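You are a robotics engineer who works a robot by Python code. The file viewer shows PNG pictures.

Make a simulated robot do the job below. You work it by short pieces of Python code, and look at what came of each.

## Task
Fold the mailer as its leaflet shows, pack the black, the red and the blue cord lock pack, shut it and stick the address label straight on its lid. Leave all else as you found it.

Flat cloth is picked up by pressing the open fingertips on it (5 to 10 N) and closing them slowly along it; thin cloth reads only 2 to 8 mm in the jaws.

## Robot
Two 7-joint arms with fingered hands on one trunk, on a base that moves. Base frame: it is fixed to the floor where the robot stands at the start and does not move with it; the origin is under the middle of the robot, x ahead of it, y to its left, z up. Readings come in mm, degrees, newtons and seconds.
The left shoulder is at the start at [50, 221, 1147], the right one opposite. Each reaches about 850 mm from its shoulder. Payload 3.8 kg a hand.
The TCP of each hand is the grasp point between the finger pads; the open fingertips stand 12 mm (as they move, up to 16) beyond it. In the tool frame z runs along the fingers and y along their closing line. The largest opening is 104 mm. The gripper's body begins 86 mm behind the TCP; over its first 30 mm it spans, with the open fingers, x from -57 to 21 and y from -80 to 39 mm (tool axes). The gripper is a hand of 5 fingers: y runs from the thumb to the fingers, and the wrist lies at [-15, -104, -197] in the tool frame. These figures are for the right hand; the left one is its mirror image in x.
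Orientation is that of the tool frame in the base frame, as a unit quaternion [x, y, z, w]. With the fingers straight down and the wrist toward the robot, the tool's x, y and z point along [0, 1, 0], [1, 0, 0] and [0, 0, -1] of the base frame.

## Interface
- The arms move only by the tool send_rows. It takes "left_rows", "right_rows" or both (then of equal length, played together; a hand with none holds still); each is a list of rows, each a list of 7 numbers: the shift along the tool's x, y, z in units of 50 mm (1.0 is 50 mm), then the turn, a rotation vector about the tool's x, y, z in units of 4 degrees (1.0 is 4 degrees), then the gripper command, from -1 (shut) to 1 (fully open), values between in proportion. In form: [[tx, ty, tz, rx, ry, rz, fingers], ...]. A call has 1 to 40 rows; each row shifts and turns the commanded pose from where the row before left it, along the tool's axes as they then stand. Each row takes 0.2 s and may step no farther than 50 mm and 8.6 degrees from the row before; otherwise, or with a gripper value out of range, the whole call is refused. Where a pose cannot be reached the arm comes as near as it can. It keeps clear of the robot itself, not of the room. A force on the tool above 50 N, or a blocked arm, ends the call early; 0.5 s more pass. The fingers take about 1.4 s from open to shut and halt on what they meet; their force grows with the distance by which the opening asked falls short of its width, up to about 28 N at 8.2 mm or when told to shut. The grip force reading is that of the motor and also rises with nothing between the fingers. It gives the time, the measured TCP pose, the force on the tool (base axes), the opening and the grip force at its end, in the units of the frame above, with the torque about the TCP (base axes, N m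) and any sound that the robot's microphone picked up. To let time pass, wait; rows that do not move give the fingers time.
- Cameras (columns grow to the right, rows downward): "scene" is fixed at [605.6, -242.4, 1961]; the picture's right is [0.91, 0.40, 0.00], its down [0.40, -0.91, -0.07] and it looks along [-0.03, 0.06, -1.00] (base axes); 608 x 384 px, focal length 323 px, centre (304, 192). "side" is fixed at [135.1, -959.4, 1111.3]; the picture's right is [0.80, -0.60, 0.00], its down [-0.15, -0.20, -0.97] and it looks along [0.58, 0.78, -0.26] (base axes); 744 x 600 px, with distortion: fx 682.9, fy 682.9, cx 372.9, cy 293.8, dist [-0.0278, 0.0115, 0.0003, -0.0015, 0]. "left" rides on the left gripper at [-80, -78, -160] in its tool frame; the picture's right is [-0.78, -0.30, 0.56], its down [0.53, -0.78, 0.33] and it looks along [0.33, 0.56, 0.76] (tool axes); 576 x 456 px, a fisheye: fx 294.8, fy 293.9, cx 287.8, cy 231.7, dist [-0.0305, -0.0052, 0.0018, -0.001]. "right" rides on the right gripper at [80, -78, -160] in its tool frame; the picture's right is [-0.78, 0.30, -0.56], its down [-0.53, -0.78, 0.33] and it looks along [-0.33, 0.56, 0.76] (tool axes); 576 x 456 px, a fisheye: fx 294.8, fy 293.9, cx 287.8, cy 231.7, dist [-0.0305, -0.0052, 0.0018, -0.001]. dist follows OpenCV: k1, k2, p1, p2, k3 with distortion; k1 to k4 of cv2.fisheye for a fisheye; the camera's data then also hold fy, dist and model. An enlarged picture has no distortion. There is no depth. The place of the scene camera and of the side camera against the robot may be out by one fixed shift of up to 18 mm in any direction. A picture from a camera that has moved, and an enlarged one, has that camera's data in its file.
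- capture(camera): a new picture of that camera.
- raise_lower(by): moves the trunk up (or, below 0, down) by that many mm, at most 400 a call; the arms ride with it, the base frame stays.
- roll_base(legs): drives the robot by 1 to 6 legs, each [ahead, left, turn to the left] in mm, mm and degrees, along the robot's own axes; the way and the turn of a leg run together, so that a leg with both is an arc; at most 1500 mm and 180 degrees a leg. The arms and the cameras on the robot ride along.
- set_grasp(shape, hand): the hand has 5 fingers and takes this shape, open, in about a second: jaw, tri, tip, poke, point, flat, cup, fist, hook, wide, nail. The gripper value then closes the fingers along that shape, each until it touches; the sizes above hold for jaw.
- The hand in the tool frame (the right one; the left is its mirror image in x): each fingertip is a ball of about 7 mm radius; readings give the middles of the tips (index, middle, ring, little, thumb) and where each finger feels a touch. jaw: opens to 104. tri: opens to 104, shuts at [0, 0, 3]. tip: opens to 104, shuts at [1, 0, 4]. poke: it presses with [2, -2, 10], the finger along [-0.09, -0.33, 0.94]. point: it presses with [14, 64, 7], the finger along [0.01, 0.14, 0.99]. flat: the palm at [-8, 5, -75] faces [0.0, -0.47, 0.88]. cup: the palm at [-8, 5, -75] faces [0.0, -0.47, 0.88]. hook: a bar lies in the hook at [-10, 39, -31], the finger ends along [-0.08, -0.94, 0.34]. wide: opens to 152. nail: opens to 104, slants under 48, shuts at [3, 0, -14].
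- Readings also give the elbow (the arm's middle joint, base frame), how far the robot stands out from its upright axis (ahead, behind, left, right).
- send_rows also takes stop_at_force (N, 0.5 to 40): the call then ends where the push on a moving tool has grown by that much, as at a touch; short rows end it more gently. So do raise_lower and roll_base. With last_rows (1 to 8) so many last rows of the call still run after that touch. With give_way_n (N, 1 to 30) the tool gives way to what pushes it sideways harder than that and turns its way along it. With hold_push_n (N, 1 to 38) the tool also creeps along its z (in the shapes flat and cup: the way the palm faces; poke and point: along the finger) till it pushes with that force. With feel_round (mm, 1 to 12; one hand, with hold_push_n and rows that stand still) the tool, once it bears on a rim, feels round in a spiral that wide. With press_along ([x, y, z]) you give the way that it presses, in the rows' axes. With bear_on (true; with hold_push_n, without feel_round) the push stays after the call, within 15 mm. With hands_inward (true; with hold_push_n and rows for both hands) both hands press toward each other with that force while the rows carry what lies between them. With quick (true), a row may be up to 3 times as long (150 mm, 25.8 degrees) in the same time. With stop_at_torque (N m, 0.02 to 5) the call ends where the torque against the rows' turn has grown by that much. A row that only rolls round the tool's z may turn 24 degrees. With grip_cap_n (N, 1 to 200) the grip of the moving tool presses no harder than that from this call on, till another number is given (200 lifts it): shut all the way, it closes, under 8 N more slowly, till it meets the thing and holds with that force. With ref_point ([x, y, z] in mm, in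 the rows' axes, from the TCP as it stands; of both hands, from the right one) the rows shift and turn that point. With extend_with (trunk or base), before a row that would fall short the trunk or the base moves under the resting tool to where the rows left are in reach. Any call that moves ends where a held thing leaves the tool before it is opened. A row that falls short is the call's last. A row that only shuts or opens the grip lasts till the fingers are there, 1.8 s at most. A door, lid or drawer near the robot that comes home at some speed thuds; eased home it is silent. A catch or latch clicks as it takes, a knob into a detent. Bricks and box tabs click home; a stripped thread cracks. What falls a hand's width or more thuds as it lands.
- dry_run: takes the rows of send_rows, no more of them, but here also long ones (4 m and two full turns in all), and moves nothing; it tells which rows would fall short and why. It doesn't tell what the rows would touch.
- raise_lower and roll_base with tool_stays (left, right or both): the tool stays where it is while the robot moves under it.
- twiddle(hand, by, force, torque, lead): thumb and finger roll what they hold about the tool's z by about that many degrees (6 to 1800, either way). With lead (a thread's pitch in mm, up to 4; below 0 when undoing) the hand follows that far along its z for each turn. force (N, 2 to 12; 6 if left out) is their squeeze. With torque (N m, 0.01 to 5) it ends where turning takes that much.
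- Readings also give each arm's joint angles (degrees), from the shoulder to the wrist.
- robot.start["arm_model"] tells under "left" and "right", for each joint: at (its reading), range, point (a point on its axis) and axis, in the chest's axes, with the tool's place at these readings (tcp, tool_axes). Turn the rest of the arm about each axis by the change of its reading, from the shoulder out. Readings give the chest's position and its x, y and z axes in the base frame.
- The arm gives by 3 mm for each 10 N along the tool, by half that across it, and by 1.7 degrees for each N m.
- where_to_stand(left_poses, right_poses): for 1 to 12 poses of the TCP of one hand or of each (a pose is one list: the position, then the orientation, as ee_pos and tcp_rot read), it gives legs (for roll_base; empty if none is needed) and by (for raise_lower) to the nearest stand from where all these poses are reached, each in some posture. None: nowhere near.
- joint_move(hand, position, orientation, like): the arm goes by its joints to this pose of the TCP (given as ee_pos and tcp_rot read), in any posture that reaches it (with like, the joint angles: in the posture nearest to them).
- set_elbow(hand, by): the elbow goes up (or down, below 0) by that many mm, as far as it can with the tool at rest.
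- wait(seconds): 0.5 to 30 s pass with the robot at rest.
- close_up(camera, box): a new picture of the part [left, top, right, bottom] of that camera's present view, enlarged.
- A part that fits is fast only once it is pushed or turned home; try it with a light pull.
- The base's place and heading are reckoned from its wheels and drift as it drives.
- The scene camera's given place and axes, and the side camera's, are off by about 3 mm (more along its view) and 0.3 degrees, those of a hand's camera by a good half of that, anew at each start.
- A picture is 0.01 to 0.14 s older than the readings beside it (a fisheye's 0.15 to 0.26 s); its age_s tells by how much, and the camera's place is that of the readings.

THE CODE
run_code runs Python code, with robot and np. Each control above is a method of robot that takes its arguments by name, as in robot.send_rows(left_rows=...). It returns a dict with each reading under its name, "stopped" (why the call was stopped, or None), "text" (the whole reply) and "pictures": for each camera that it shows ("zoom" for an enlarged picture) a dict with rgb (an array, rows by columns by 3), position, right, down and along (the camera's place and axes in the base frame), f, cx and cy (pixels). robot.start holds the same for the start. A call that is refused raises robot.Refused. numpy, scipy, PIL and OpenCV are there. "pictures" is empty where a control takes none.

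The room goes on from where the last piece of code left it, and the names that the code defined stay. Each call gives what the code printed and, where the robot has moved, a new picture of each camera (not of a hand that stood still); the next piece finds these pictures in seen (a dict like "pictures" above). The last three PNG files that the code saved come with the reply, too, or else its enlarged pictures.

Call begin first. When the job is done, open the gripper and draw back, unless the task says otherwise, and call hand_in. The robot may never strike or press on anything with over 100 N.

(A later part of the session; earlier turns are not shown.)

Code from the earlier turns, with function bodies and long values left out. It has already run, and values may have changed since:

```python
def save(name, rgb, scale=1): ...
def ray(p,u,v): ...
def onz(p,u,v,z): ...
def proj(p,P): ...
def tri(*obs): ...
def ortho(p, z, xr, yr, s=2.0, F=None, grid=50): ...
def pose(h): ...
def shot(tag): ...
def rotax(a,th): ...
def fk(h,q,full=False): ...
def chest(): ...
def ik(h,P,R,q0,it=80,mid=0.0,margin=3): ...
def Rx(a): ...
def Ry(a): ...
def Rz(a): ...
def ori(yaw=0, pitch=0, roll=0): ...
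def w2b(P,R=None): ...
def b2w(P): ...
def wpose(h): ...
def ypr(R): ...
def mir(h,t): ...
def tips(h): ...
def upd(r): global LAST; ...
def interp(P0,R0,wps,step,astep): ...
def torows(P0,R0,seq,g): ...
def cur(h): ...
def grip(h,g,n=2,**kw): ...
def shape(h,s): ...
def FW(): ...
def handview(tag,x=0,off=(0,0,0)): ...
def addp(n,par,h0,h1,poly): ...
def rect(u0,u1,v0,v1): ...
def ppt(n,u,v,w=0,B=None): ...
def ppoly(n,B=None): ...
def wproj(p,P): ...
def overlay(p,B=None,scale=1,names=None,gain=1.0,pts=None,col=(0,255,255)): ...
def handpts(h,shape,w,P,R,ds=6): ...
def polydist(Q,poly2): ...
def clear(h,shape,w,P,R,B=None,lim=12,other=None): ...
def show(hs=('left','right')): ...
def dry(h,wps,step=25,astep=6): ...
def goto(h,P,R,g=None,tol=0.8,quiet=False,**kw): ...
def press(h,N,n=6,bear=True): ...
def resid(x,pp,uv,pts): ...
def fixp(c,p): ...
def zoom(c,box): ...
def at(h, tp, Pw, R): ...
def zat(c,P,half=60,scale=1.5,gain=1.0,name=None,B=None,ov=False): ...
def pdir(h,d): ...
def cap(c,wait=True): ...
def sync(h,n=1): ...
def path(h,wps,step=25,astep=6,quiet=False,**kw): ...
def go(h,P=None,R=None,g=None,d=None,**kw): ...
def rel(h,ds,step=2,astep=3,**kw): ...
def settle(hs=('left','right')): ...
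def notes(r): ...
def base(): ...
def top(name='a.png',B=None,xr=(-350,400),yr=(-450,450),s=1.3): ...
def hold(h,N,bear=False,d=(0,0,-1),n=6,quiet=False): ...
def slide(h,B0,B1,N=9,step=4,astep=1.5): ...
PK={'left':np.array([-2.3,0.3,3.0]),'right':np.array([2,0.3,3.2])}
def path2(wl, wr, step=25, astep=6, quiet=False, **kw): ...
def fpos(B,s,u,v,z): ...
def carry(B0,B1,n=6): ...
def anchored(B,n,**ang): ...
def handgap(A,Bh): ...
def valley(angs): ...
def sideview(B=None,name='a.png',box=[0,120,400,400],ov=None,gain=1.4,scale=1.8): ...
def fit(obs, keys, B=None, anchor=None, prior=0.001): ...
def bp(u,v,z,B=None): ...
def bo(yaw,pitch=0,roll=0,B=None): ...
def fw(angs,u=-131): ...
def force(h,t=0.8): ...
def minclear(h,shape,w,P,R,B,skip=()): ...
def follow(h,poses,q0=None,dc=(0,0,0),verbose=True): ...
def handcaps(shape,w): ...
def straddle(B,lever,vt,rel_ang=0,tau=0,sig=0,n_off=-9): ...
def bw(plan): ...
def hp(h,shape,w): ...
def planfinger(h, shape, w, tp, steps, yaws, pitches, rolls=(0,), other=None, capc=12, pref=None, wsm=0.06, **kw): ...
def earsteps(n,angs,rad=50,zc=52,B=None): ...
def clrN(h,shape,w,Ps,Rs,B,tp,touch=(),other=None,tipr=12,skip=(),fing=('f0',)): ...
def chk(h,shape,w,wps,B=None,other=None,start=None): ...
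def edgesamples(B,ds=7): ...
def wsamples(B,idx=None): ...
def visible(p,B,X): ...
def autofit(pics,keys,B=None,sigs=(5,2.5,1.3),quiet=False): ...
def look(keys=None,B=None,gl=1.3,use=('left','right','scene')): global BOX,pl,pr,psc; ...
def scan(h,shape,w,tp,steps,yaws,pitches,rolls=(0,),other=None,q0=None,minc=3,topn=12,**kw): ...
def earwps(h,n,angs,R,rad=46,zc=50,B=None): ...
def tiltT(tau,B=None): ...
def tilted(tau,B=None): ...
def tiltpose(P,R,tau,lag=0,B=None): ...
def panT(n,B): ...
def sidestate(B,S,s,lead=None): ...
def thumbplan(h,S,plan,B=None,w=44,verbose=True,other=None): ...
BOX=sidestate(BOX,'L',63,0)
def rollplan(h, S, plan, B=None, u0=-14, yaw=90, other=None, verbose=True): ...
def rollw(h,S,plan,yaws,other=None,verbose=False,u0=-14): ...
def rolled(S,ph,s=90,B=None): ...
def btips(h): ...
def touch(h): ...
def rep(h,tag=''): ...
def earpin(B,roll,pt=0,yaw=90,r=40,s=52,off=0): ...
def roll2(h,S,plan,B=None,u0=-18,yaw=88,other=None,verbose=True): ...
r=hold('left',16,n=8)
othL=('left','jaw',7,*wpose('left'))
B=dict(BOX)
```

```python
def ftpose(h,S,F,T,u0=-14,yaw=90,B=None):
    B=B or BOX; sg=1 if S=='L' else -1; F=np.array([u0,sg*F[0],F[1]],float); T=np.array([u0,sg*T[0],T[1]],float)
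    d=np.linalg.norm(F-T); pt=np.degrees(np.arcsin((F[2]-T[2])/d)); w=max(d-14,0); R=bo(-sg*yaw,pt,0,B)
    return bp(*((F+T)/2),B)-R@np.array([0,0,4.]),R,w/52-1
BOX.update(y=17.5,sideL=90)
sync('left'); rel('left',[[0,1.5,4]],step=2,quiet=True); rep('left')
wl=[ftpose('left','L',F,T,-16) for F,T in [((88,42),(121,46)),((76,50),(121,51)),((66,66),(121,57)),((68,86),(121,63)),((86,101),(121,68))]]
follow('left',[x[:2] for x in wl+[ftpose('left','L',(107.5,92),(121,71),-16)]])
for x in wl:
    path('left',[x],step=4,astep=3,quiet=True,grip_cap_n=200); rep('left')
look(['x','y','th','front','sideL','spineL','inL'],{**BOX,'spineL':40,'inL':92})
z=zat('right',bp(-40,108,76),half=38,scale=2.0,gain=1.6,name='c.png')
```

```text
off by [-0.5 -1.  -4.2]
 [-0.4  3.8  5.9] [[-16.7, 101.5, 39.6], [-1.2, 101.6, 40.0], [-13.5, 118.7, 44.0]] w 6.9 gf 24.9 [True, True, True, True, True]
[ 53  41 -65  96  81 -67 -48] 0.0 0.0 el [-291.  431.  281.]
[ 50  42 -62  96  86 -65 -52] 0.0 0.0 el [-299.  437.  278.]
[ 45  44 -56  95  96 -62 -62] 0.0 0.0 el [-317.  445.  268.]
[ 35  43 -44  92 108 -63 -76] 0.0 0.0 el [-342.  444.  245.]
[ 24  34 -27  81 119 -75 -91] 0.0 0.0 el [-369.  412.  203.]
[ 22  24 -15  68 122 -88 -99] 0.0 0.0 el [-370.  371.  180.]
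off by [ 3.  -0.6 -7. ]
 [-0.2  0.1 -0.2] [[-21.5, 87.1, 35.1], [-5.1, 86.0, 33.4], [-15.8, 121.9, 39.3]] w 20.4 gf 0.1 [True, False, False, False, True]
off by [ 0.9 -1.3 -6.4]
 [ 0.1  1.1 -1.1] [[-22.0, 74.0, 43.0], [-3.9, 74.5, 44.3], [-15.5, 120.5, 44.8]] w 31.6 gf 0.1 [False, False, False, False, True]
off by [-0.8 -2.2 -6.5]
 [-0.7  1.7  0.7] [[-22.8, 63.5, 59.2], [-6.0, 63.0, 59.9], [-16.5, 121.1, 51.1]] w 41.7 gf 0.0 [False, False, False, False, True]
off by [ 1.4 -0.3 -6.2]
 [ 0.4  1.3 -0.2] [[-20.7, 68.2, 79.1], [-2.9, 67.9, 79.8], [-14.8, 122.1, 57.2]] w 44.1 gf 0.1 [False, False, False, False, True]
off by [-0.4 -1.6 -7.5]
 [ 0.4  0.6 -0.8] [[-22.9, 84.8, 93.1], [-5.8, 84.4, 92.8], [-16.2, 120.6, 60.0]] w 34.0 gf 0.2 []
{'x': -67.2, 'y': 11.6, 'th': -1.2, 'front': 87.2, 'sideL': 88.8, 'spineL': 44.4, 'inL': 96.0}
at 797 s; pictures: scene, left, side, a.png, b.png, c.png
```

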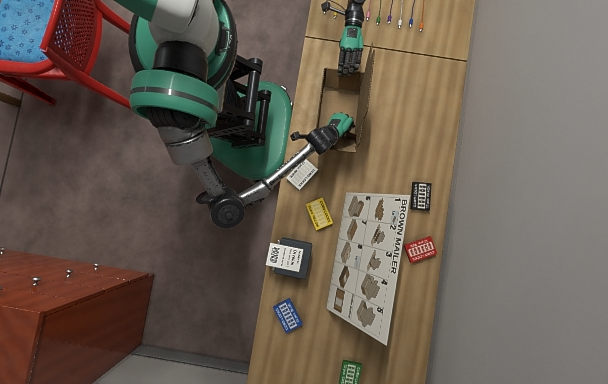

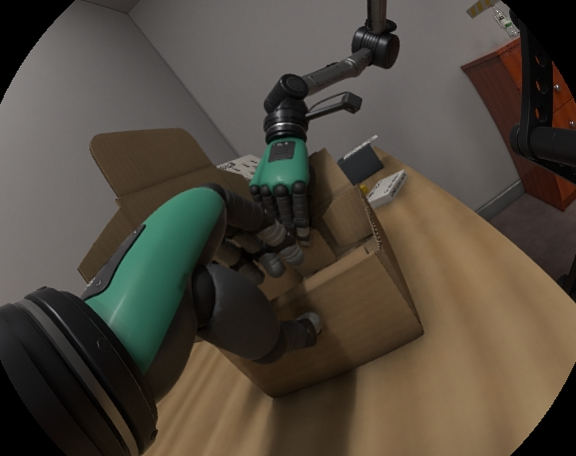

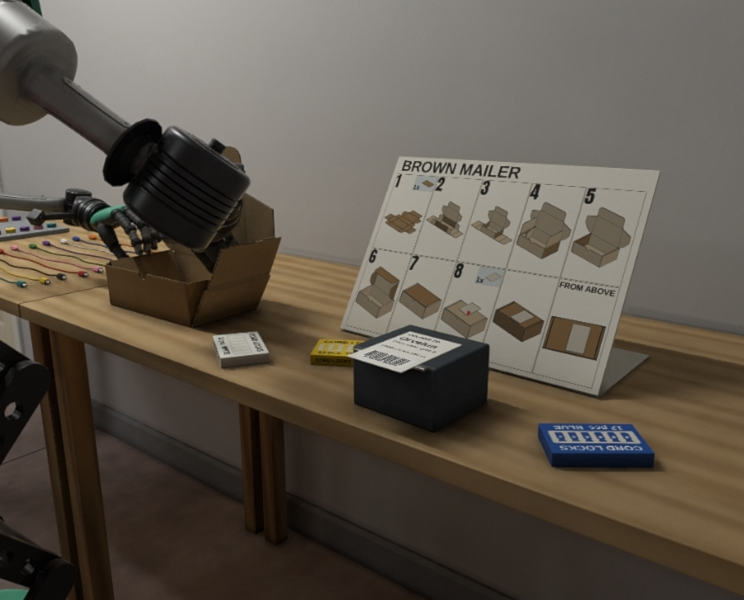

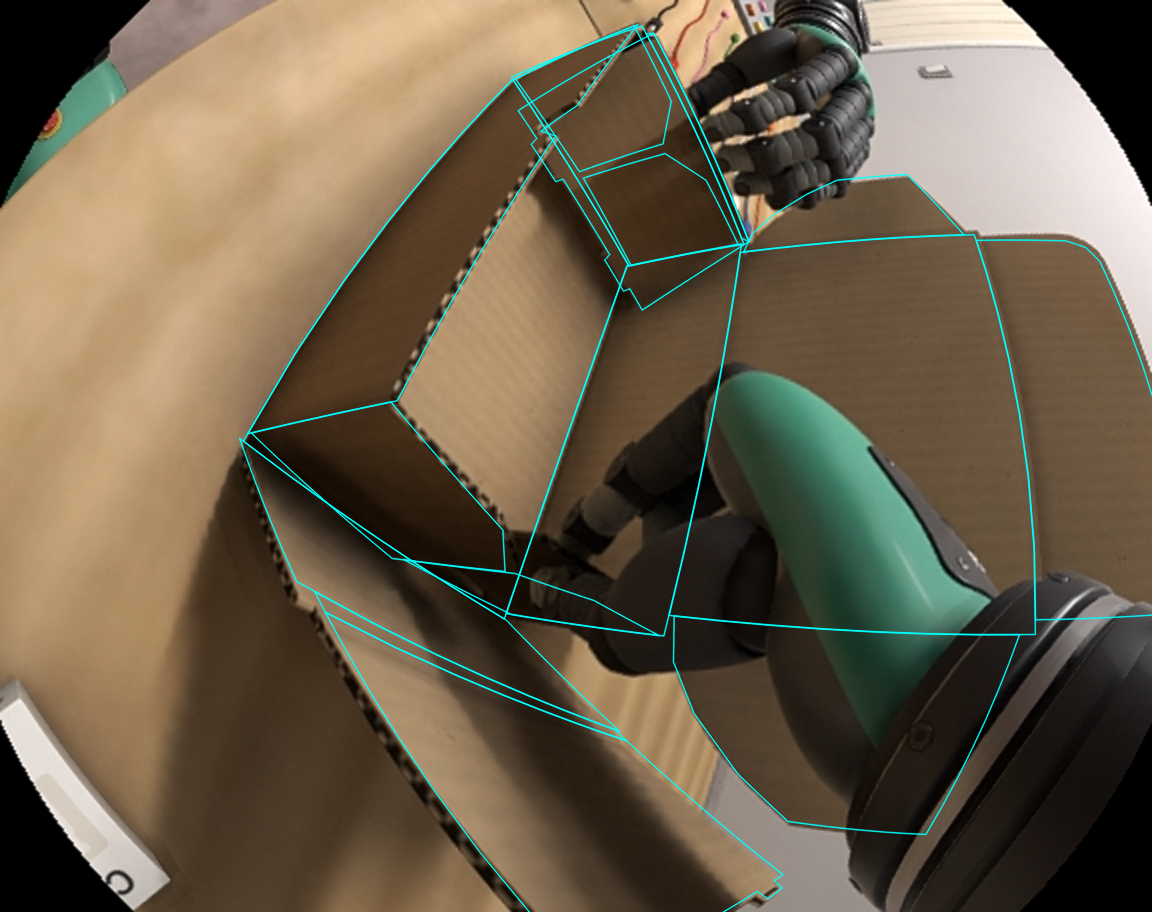

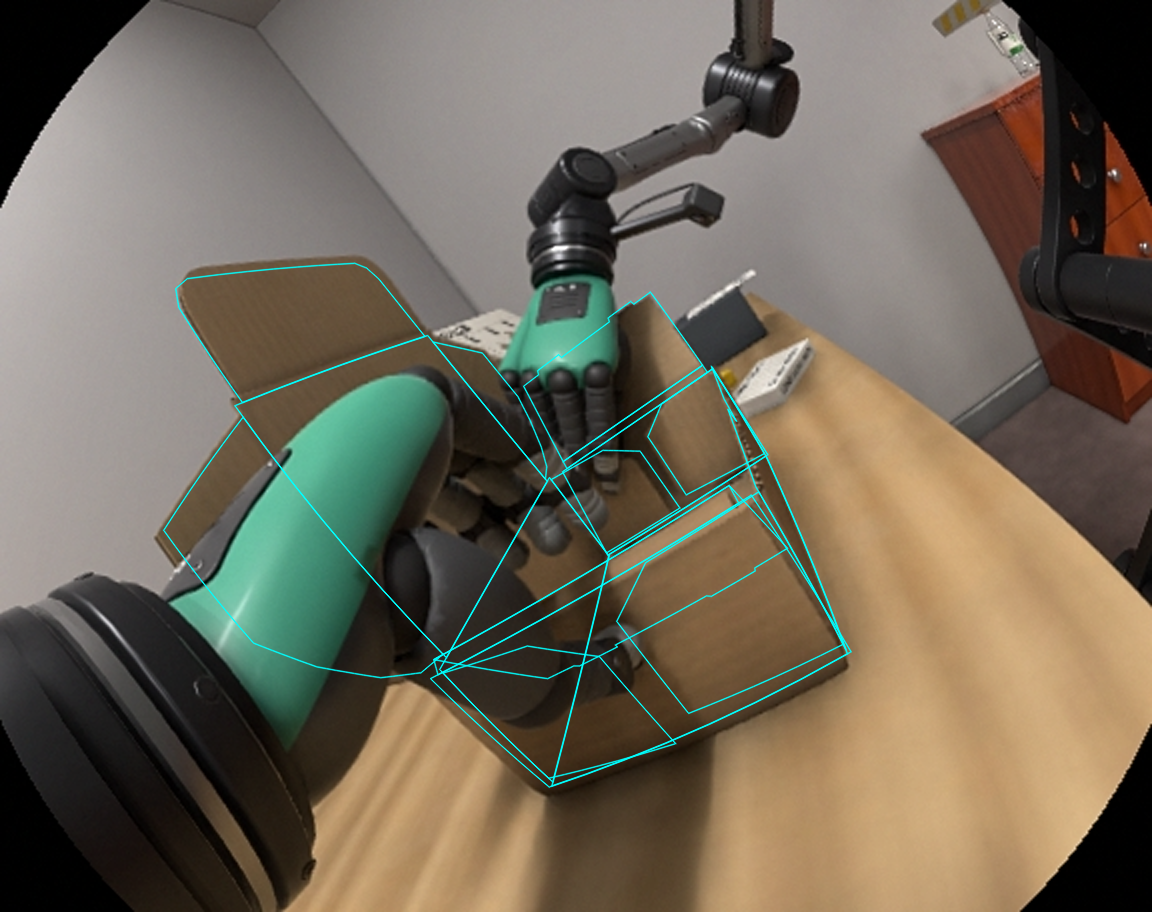

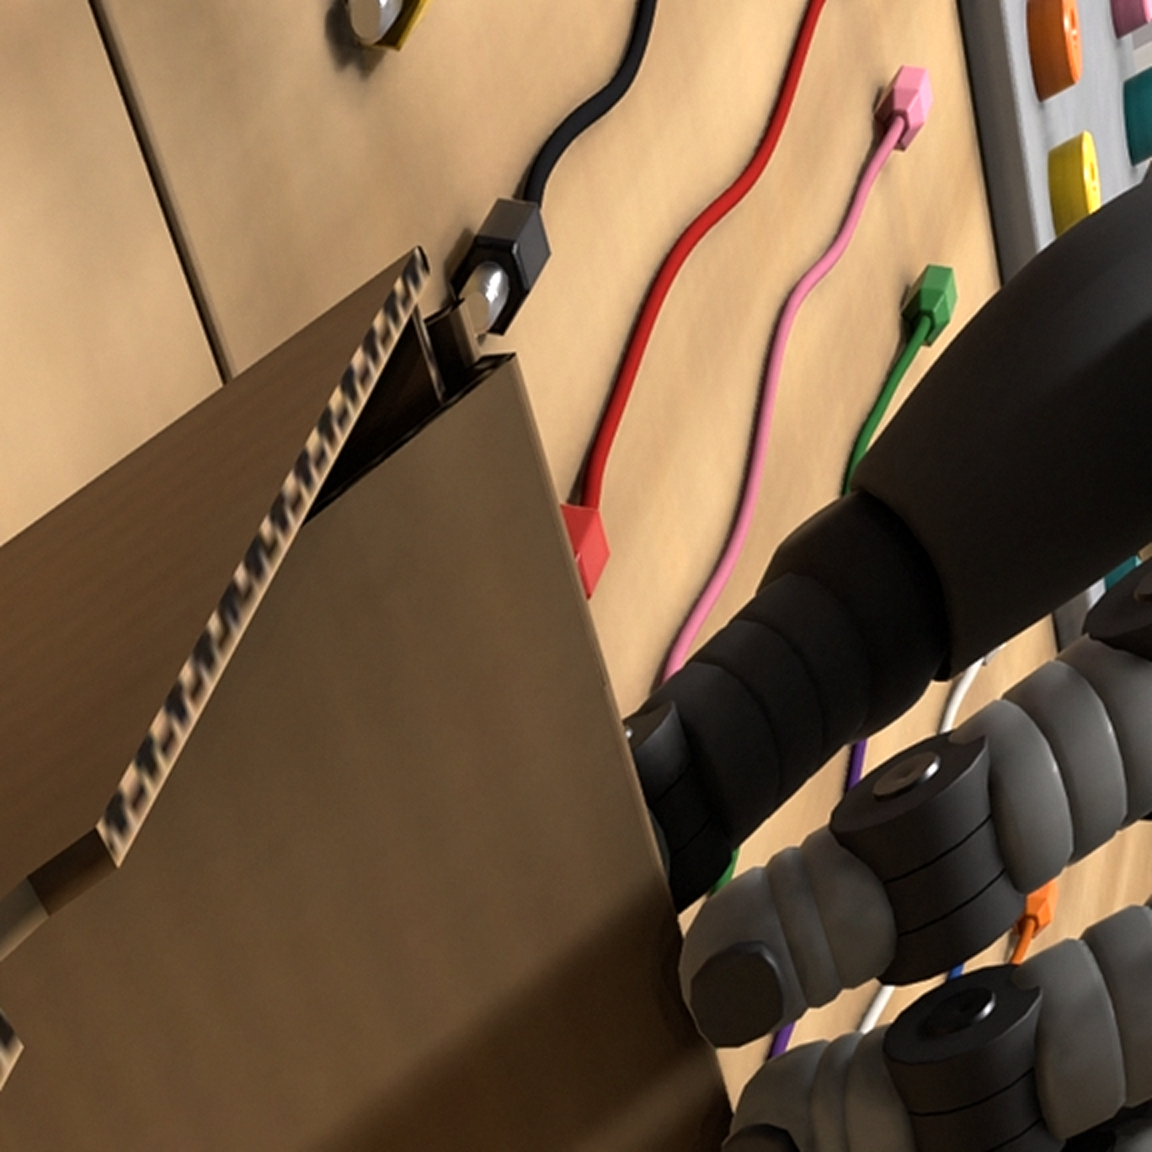

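```python
print(force('right',0.5)); hold('right',16,bear=True)
settle(('left',)); rep('left')
T=btips('left')[4]; tv=T[1]-1.5; print('thumb v',tv)
x=ftpose('left','L',(tv-24,99),(tv,69),-16); path('left',[x],step=3,astep=3,quiet=True); rep('left')
x=ftpose('left','L',(tv-13.5,95),(tv,72),-16); path('left',[x],step=3,astep=3,quiet=True); rep('left')
look(['x','y','th','sideL'])
print(btips('left'),(Rz(BOX['th']).T@(ppt('inL',-16,193.9)-[BOX['x'],BOX['y'],0])).round(1))
z=zat('left',bp(-20,108,80),half=50,scale=2.0,gain=1.6,name='c.png')
```

```text
[ 0.7 -0.3 10.8]
R P [-41.6 -90.4  52.7] ypr [ 83.3  -2.6 -27.8] F [-0.9 -1.5 16. ] w 0.2 idx [-40.1 -84.6  49.7] th [-42.5 -94.9  50.7] el [-376 -399  262] q [ 31  52 -50 112  56 -46 -47] {'touch': [[2.2, 3.4, 2.6], None, None, None, [0.6, 0.0, 2.3]]}
 [ 0.7  0.6 -0.4] [[-17.5, 89.8, 93.9], [-0.4, 89.1, 93.6], [-9.9, 125.5, 60.8]] w 34.0 gf 0.0 []
thumb v 124.0
 [ 0.6  0.1 -0.5] [[-22.0, 100.4, 99.8], [-4.7, 100.8, 100.5], [-16.5, 125.1, 69.8]] w 21.5 gf 0.2 []
 [ 0.  -0.5  0.5] [[-22.5, 112.9, 94.3], [-5.4, 112.0, 96.5], [-16.4, 126.4, 72.4]] w 11.2 gf 0.0 []
{'x': -67.7, 'y': 12.5, 'th': -1.3, 'sideL': 88.8}
[[-22.1 112.1  94.4]
 [ -5.1 111.2  96.6]
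 [ 10.8 114.4  97.6]
 [ 27.  123.9 106.5]
 [-16.1 125.5  72.5]] [-16.  109.7  81. ]
at 805 s; pictures: scene, left, side, a.png, b.png, c.png
```

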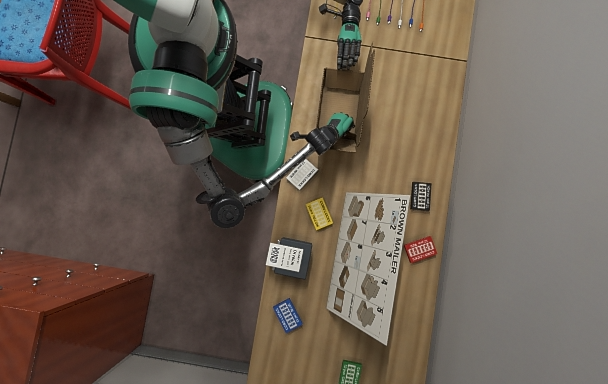

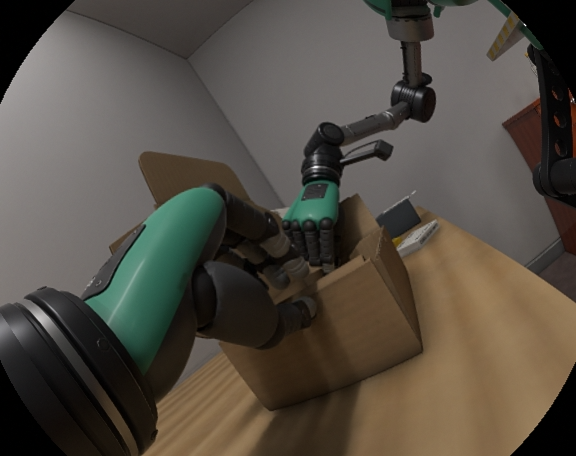

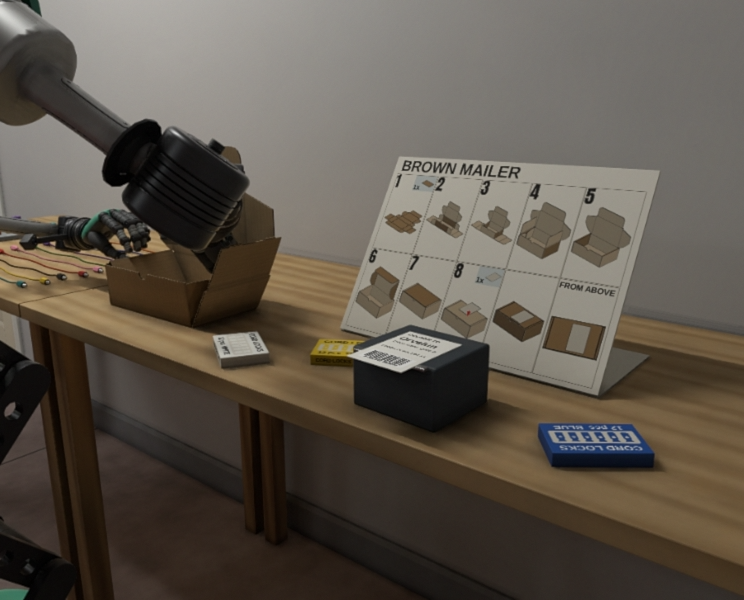

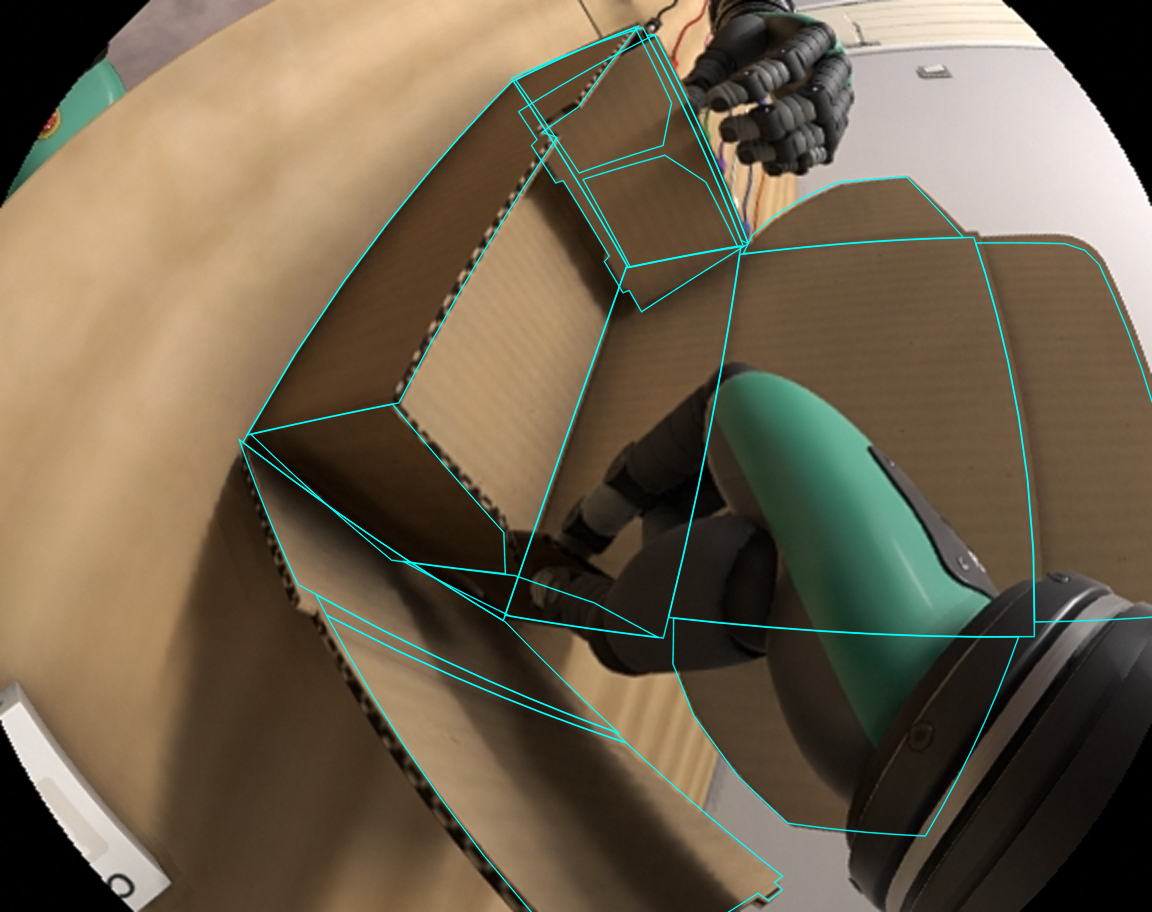

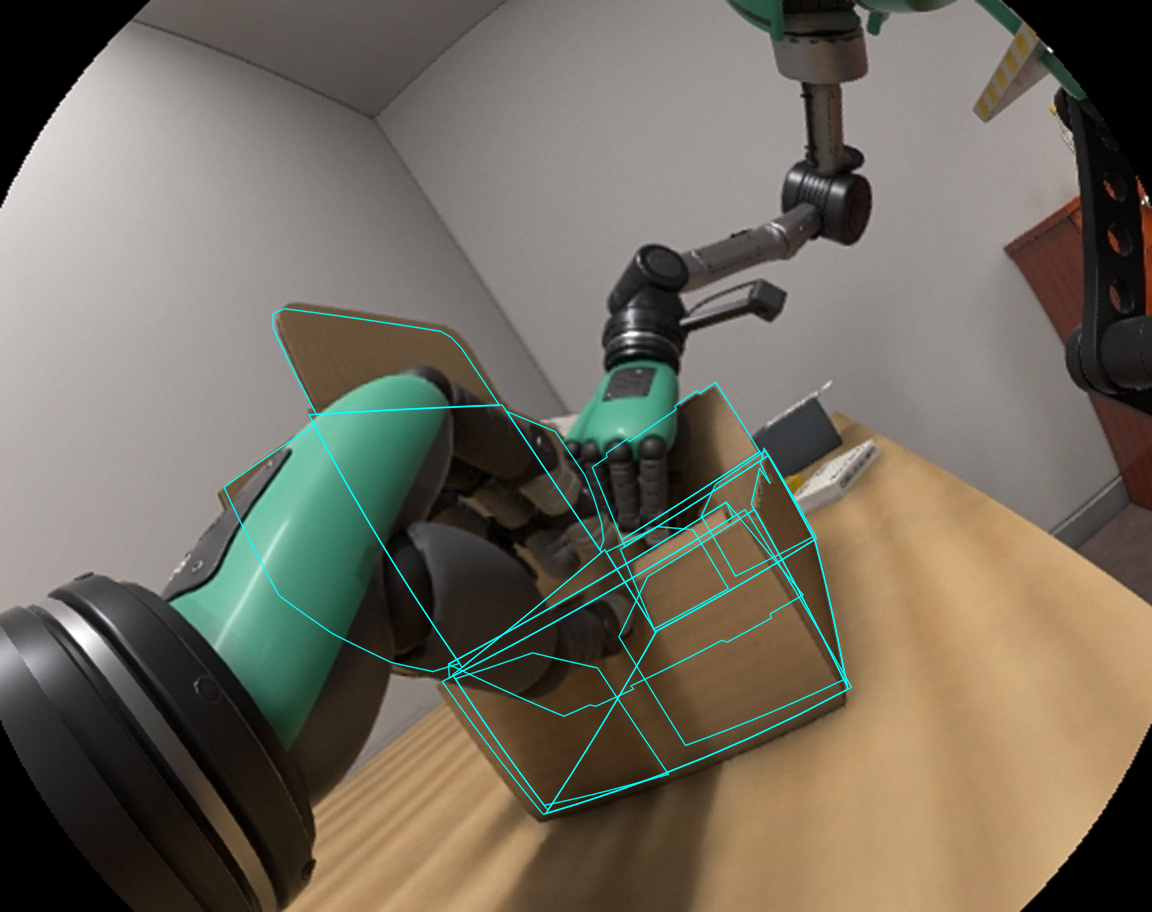

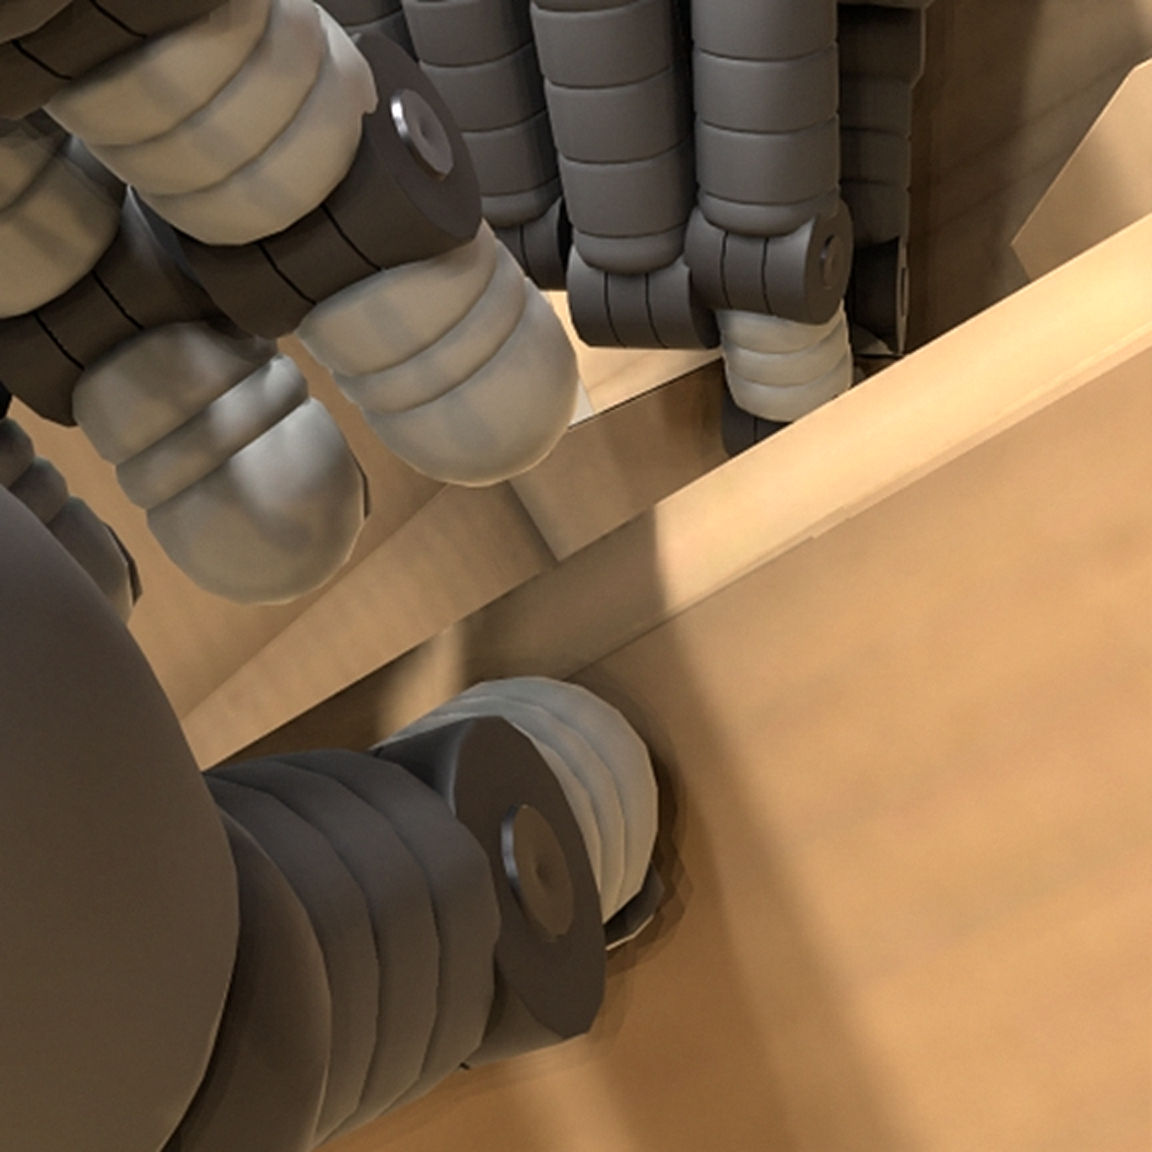

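```python
rel('left',[[0,-3.2,-3]],step=2,quiet=True); rep('left')
hold('left',15,n=8,quiet=True); rep('left')
z=zat('right',bp(0,100,35),half=80,scale=1.6,gain=2.0,name='a.png')
hold('left',28,n=8,quiet=True); rep('left')
z=zat('right',bp(0,100,35),half=80,scale=1.6,gain=2.0,name='b.png')
z=zat('left',bp(-35,108,78),half=60,scale=1.6,gain=1.4,name='c.png')
```

```text
[0.4 0.4 0.4] [[-20.1, 107.8, 92.1], [-3.0, 106.9, 94.3], [-13.9, 123.7, 70.4]] w 14.9 gf 0.1 [False, False, False, False, True]
 [-2.1  2.3 14. ] [[-19.8, 105.9, 84.8], [-2.9, 105.1, 84.5], [-13.7, 122.6, 60.9]] w 15.0 gf 10.7 [True, True, True, False, True]
 [-2.1  5.3 25.4] [[-21.8, 104.8, 81.9], [-3.7, 104.4, 82.5], [-14.7, 123.4, 61.0]] w 15.9 gf 11.2 [True, True, True, False, True]
at 813 s; pictures: scene, left, side, a.png, b.png, c.png
```

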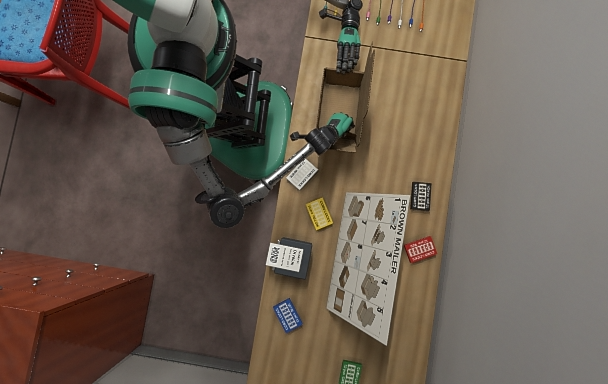

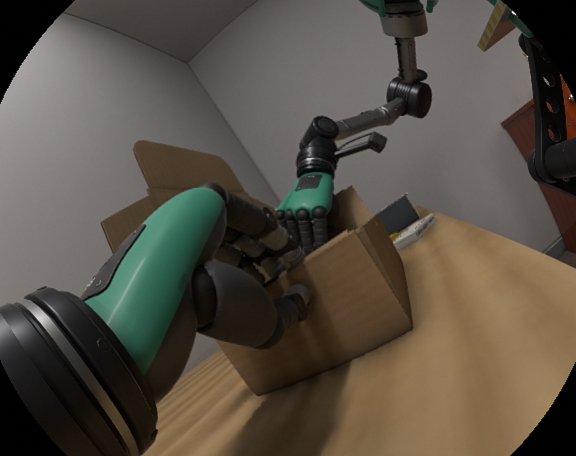

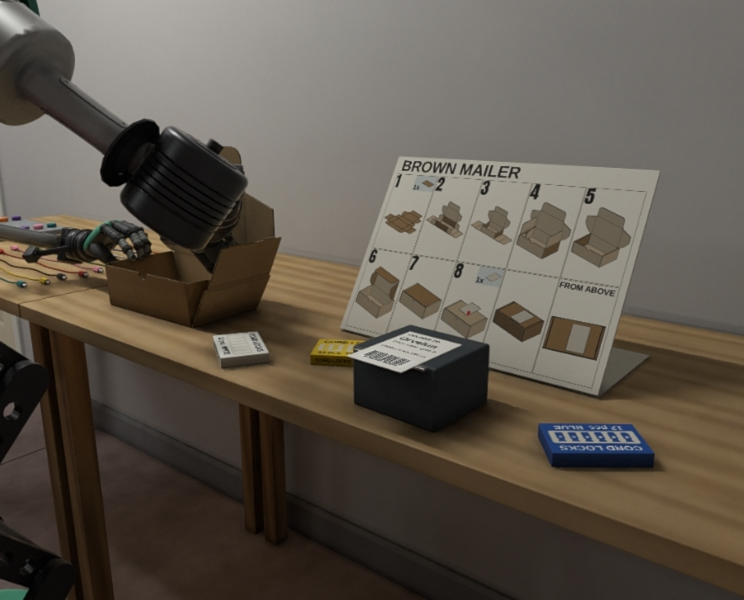

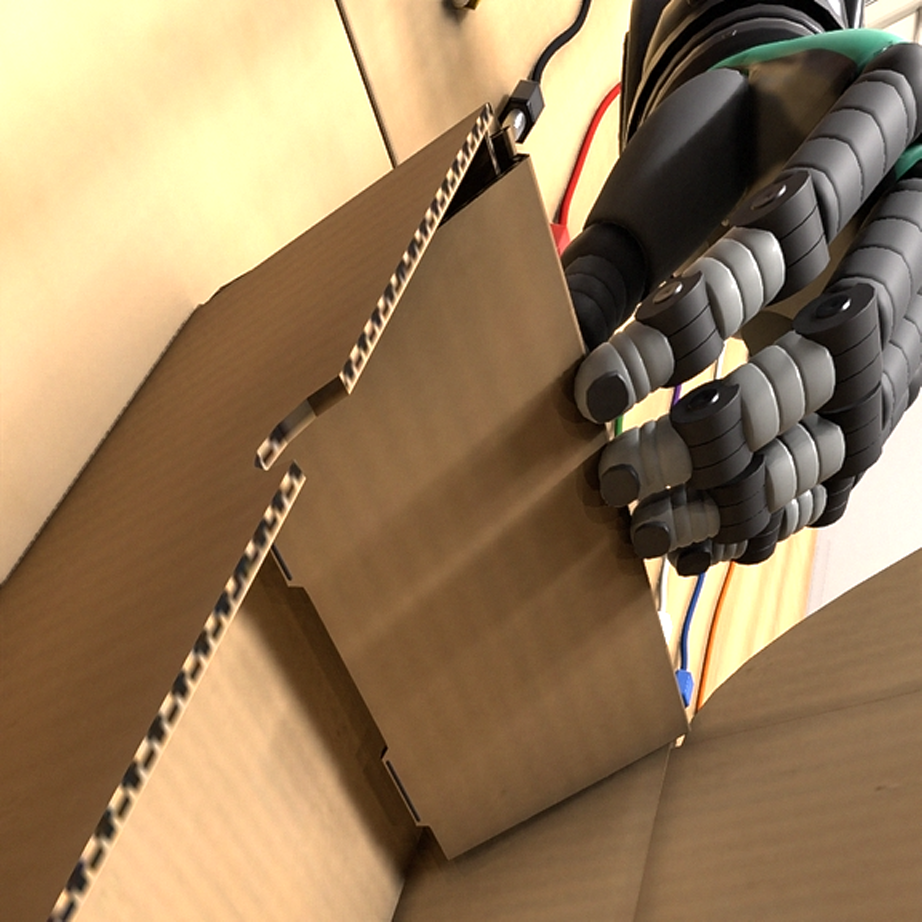

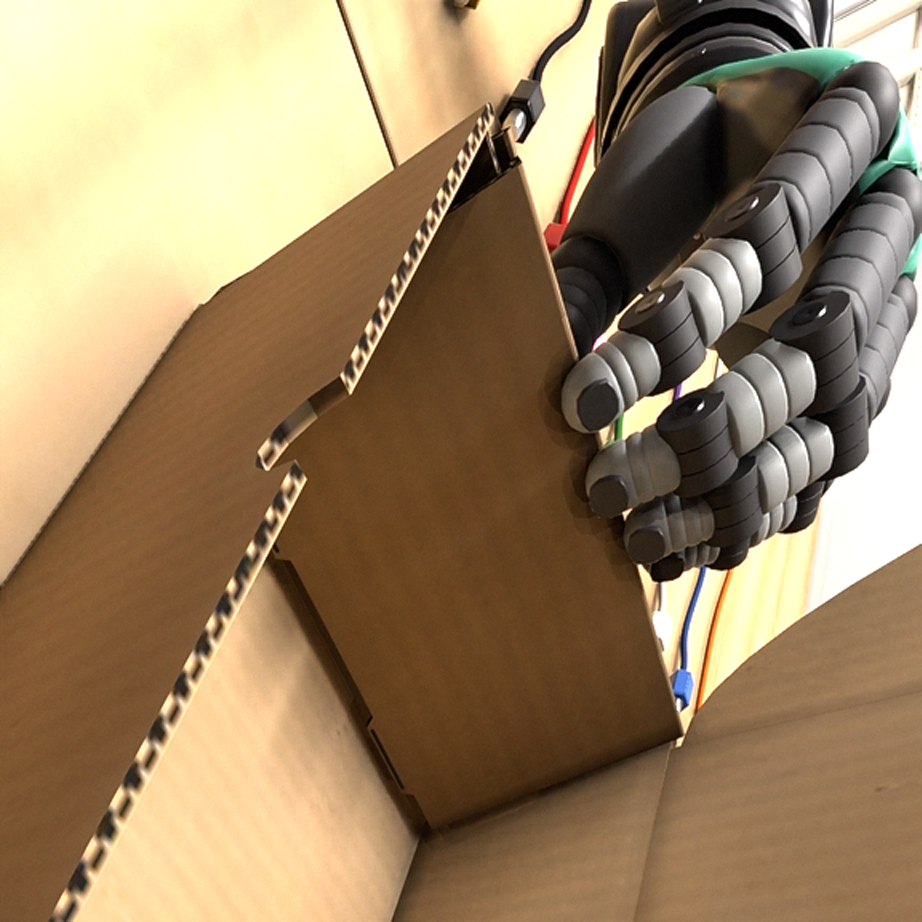

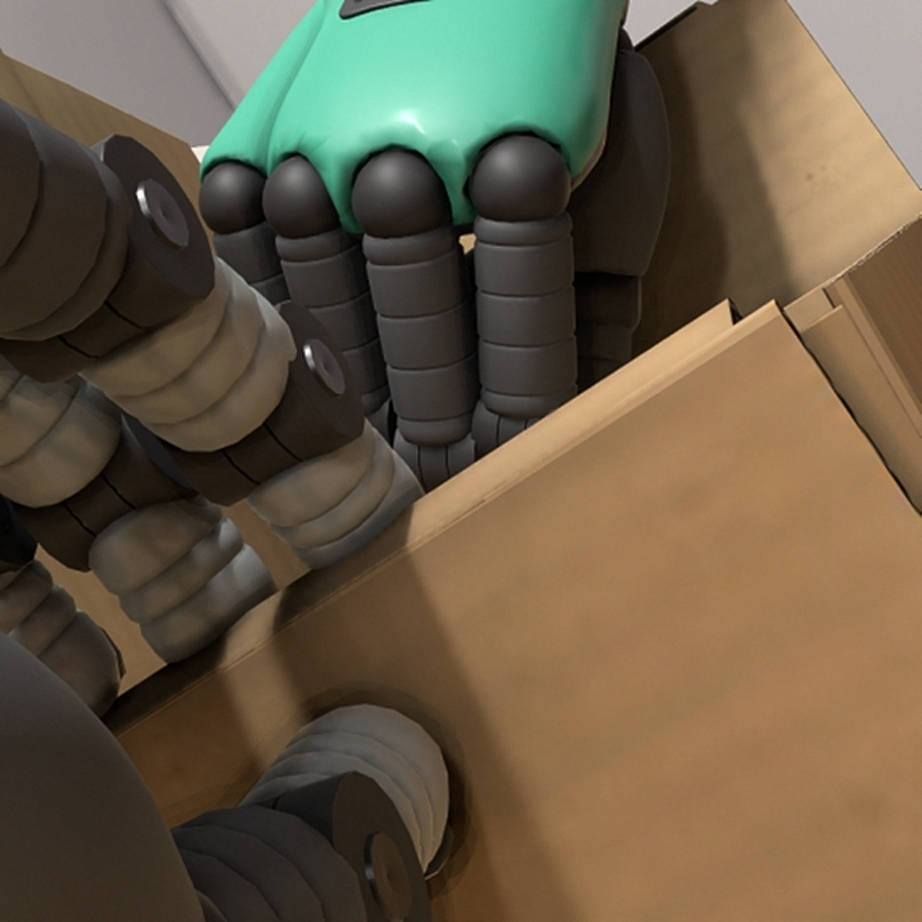

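```python
hold('left',36,n=10,quiet=True); rep('left')
z=zat('right',bp(0,100,35),half=80,scale=1.6,gain=2.0,name='a.png')
z=zat('right',bp(20,106,3),half=38,scale=2.0,gain=2.5,name='b.png')
```

```text
[-2.1  8.  32.9] [[-21.9, 102.5, 79.4], [-2.6, 102.2, 77.2], [-14.8, 122.6, 60.1]] w 17.9 gf 19.5 [True, True, True, False, True]
at 817 s; pictures: scene, left, side, a.png, b.png
```

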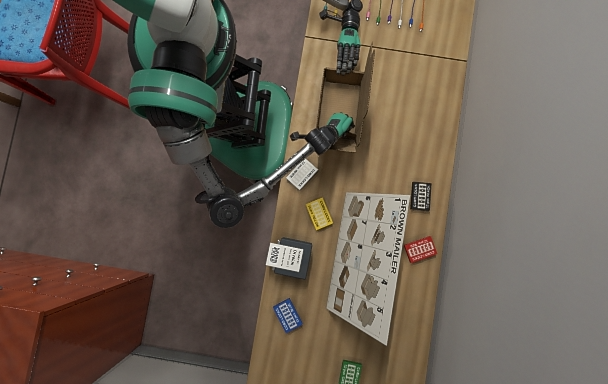

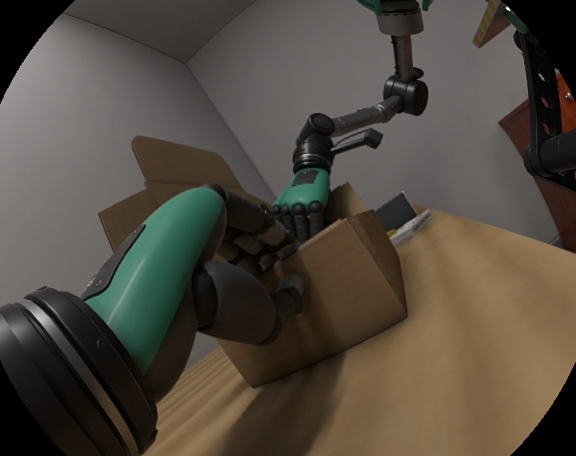

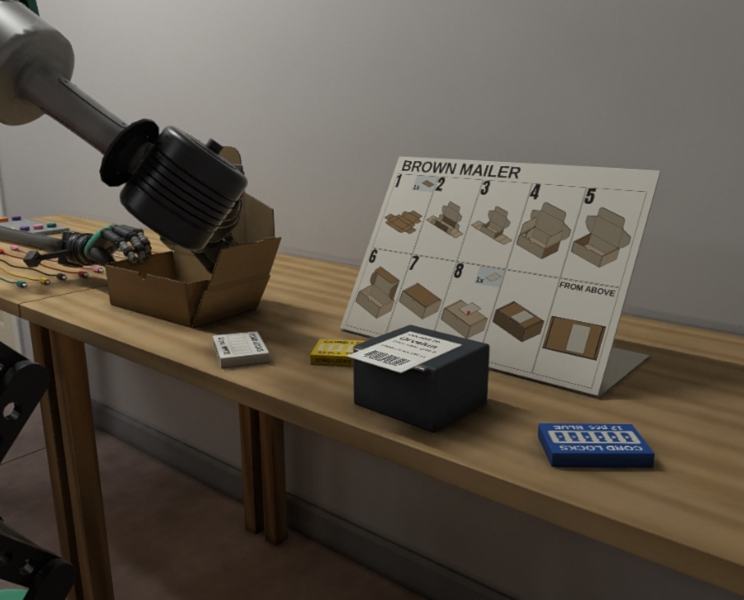

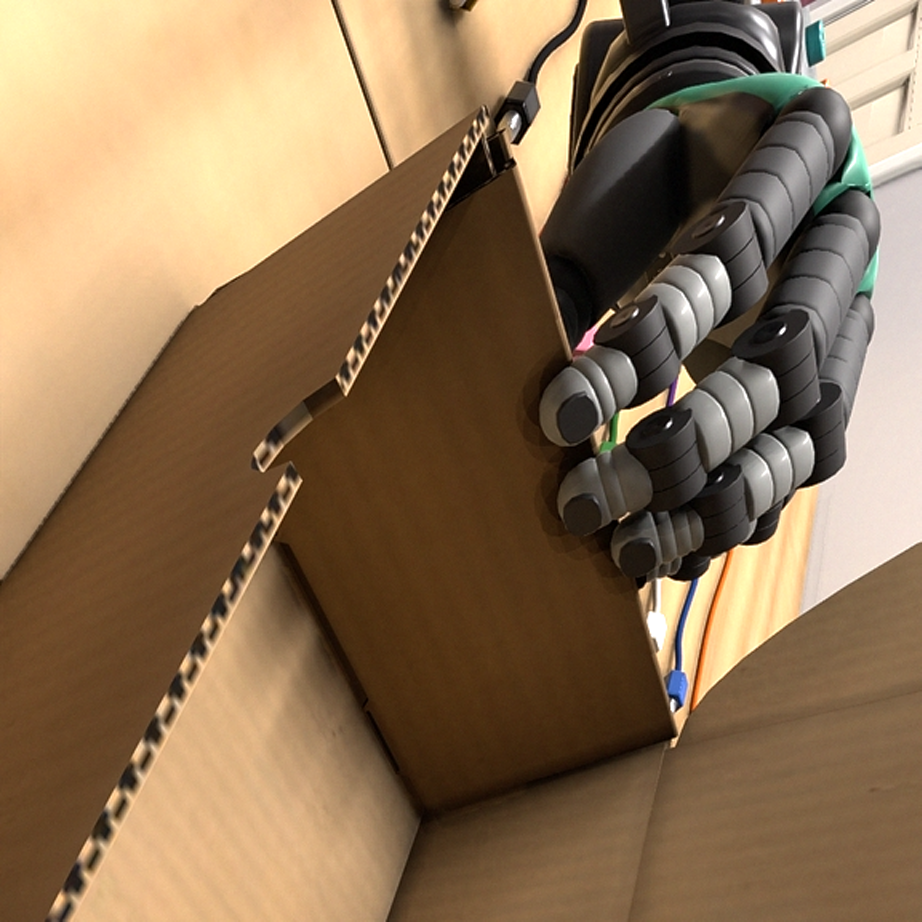

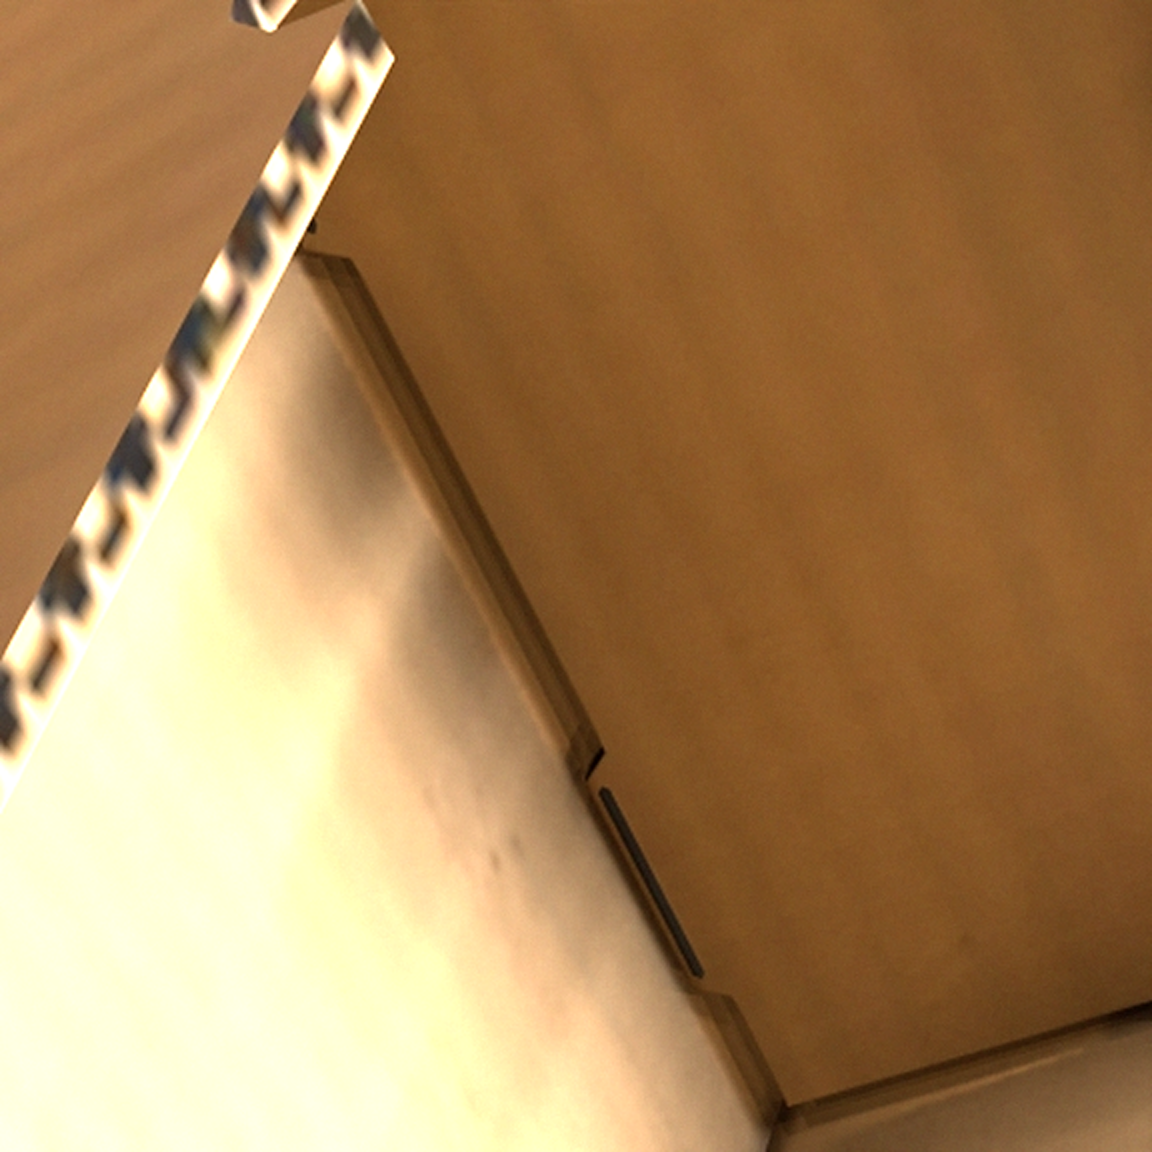

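```python
sync('left'); rel('left',[[0,1,10],[0,2,12]],step=3,quiet=True); settle(('left',)); rep('left')
wl=[ftpose('left','L',F,T,u) for F,T,u in [((92,106),(127,76),-12),((70,90),(127,68),-6),((66,66),(126,58),-2),((68,48),(124,48),-1)]]
for x in wl: print(clear('left','jaw',(x[2]+1)*52,x[0],x[1],{**BOX,'spineL':42,'inL':108},lim=12))
path('left',wl,step=5,astep=4,quiet=True); rep('left')
look(['x','y','th','sideL','front','inL'],{**BOX,'spineL':42,'inL':106})
```

```text
off by [ -0.7  -3.3 -13.9]
 [ 2.6 -0.7  5.8] [[-21.7, 105.1, 81.0], [-3.7, 104.4, 80.0], [-15.3, 124.1, 59.7]] w 15.8 gf 12.1 [True, True, True, False, True]
{'sideL': ('t', 4), 'spineL': ('t', 4), 'inL': ('t', 9)}
{'sideL': ('t', 4), 'spineL': ('t', 6), 'inL': ('t', 12), 'efL': ('t', 12), 'ebL': ('t', 11)}
{'lid': ('palm', 11), 'sideL': ('t', 3), 'spineL': ('t', 6), 'inL': ('t', 10), 'efL': ('t', 9), 'ebL': ('t', 2)}
{'lid': ('palm', 9), 'sideL': ('t', 1), 'spineL': ('t', 3), 'inL': ('t', 8), 'efL': ('t', 7), 'ebL': ('t', -1)}
 [-0.5  1.3  0.1] [[-7.6, 66.5, 45.2], [9.5, 67.6, 45.2], [-1.2, 125.5, 46.0]] w 43.0 gf 0.1 []
{'x': -66.9, 'y': 12.3, 'th': -1.2, 'sideL': 87.7, 'front': 87.7, 'inL': 105.1}
at 826 s; pictures: scene, left, side, a.png, b.png, c.png
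```

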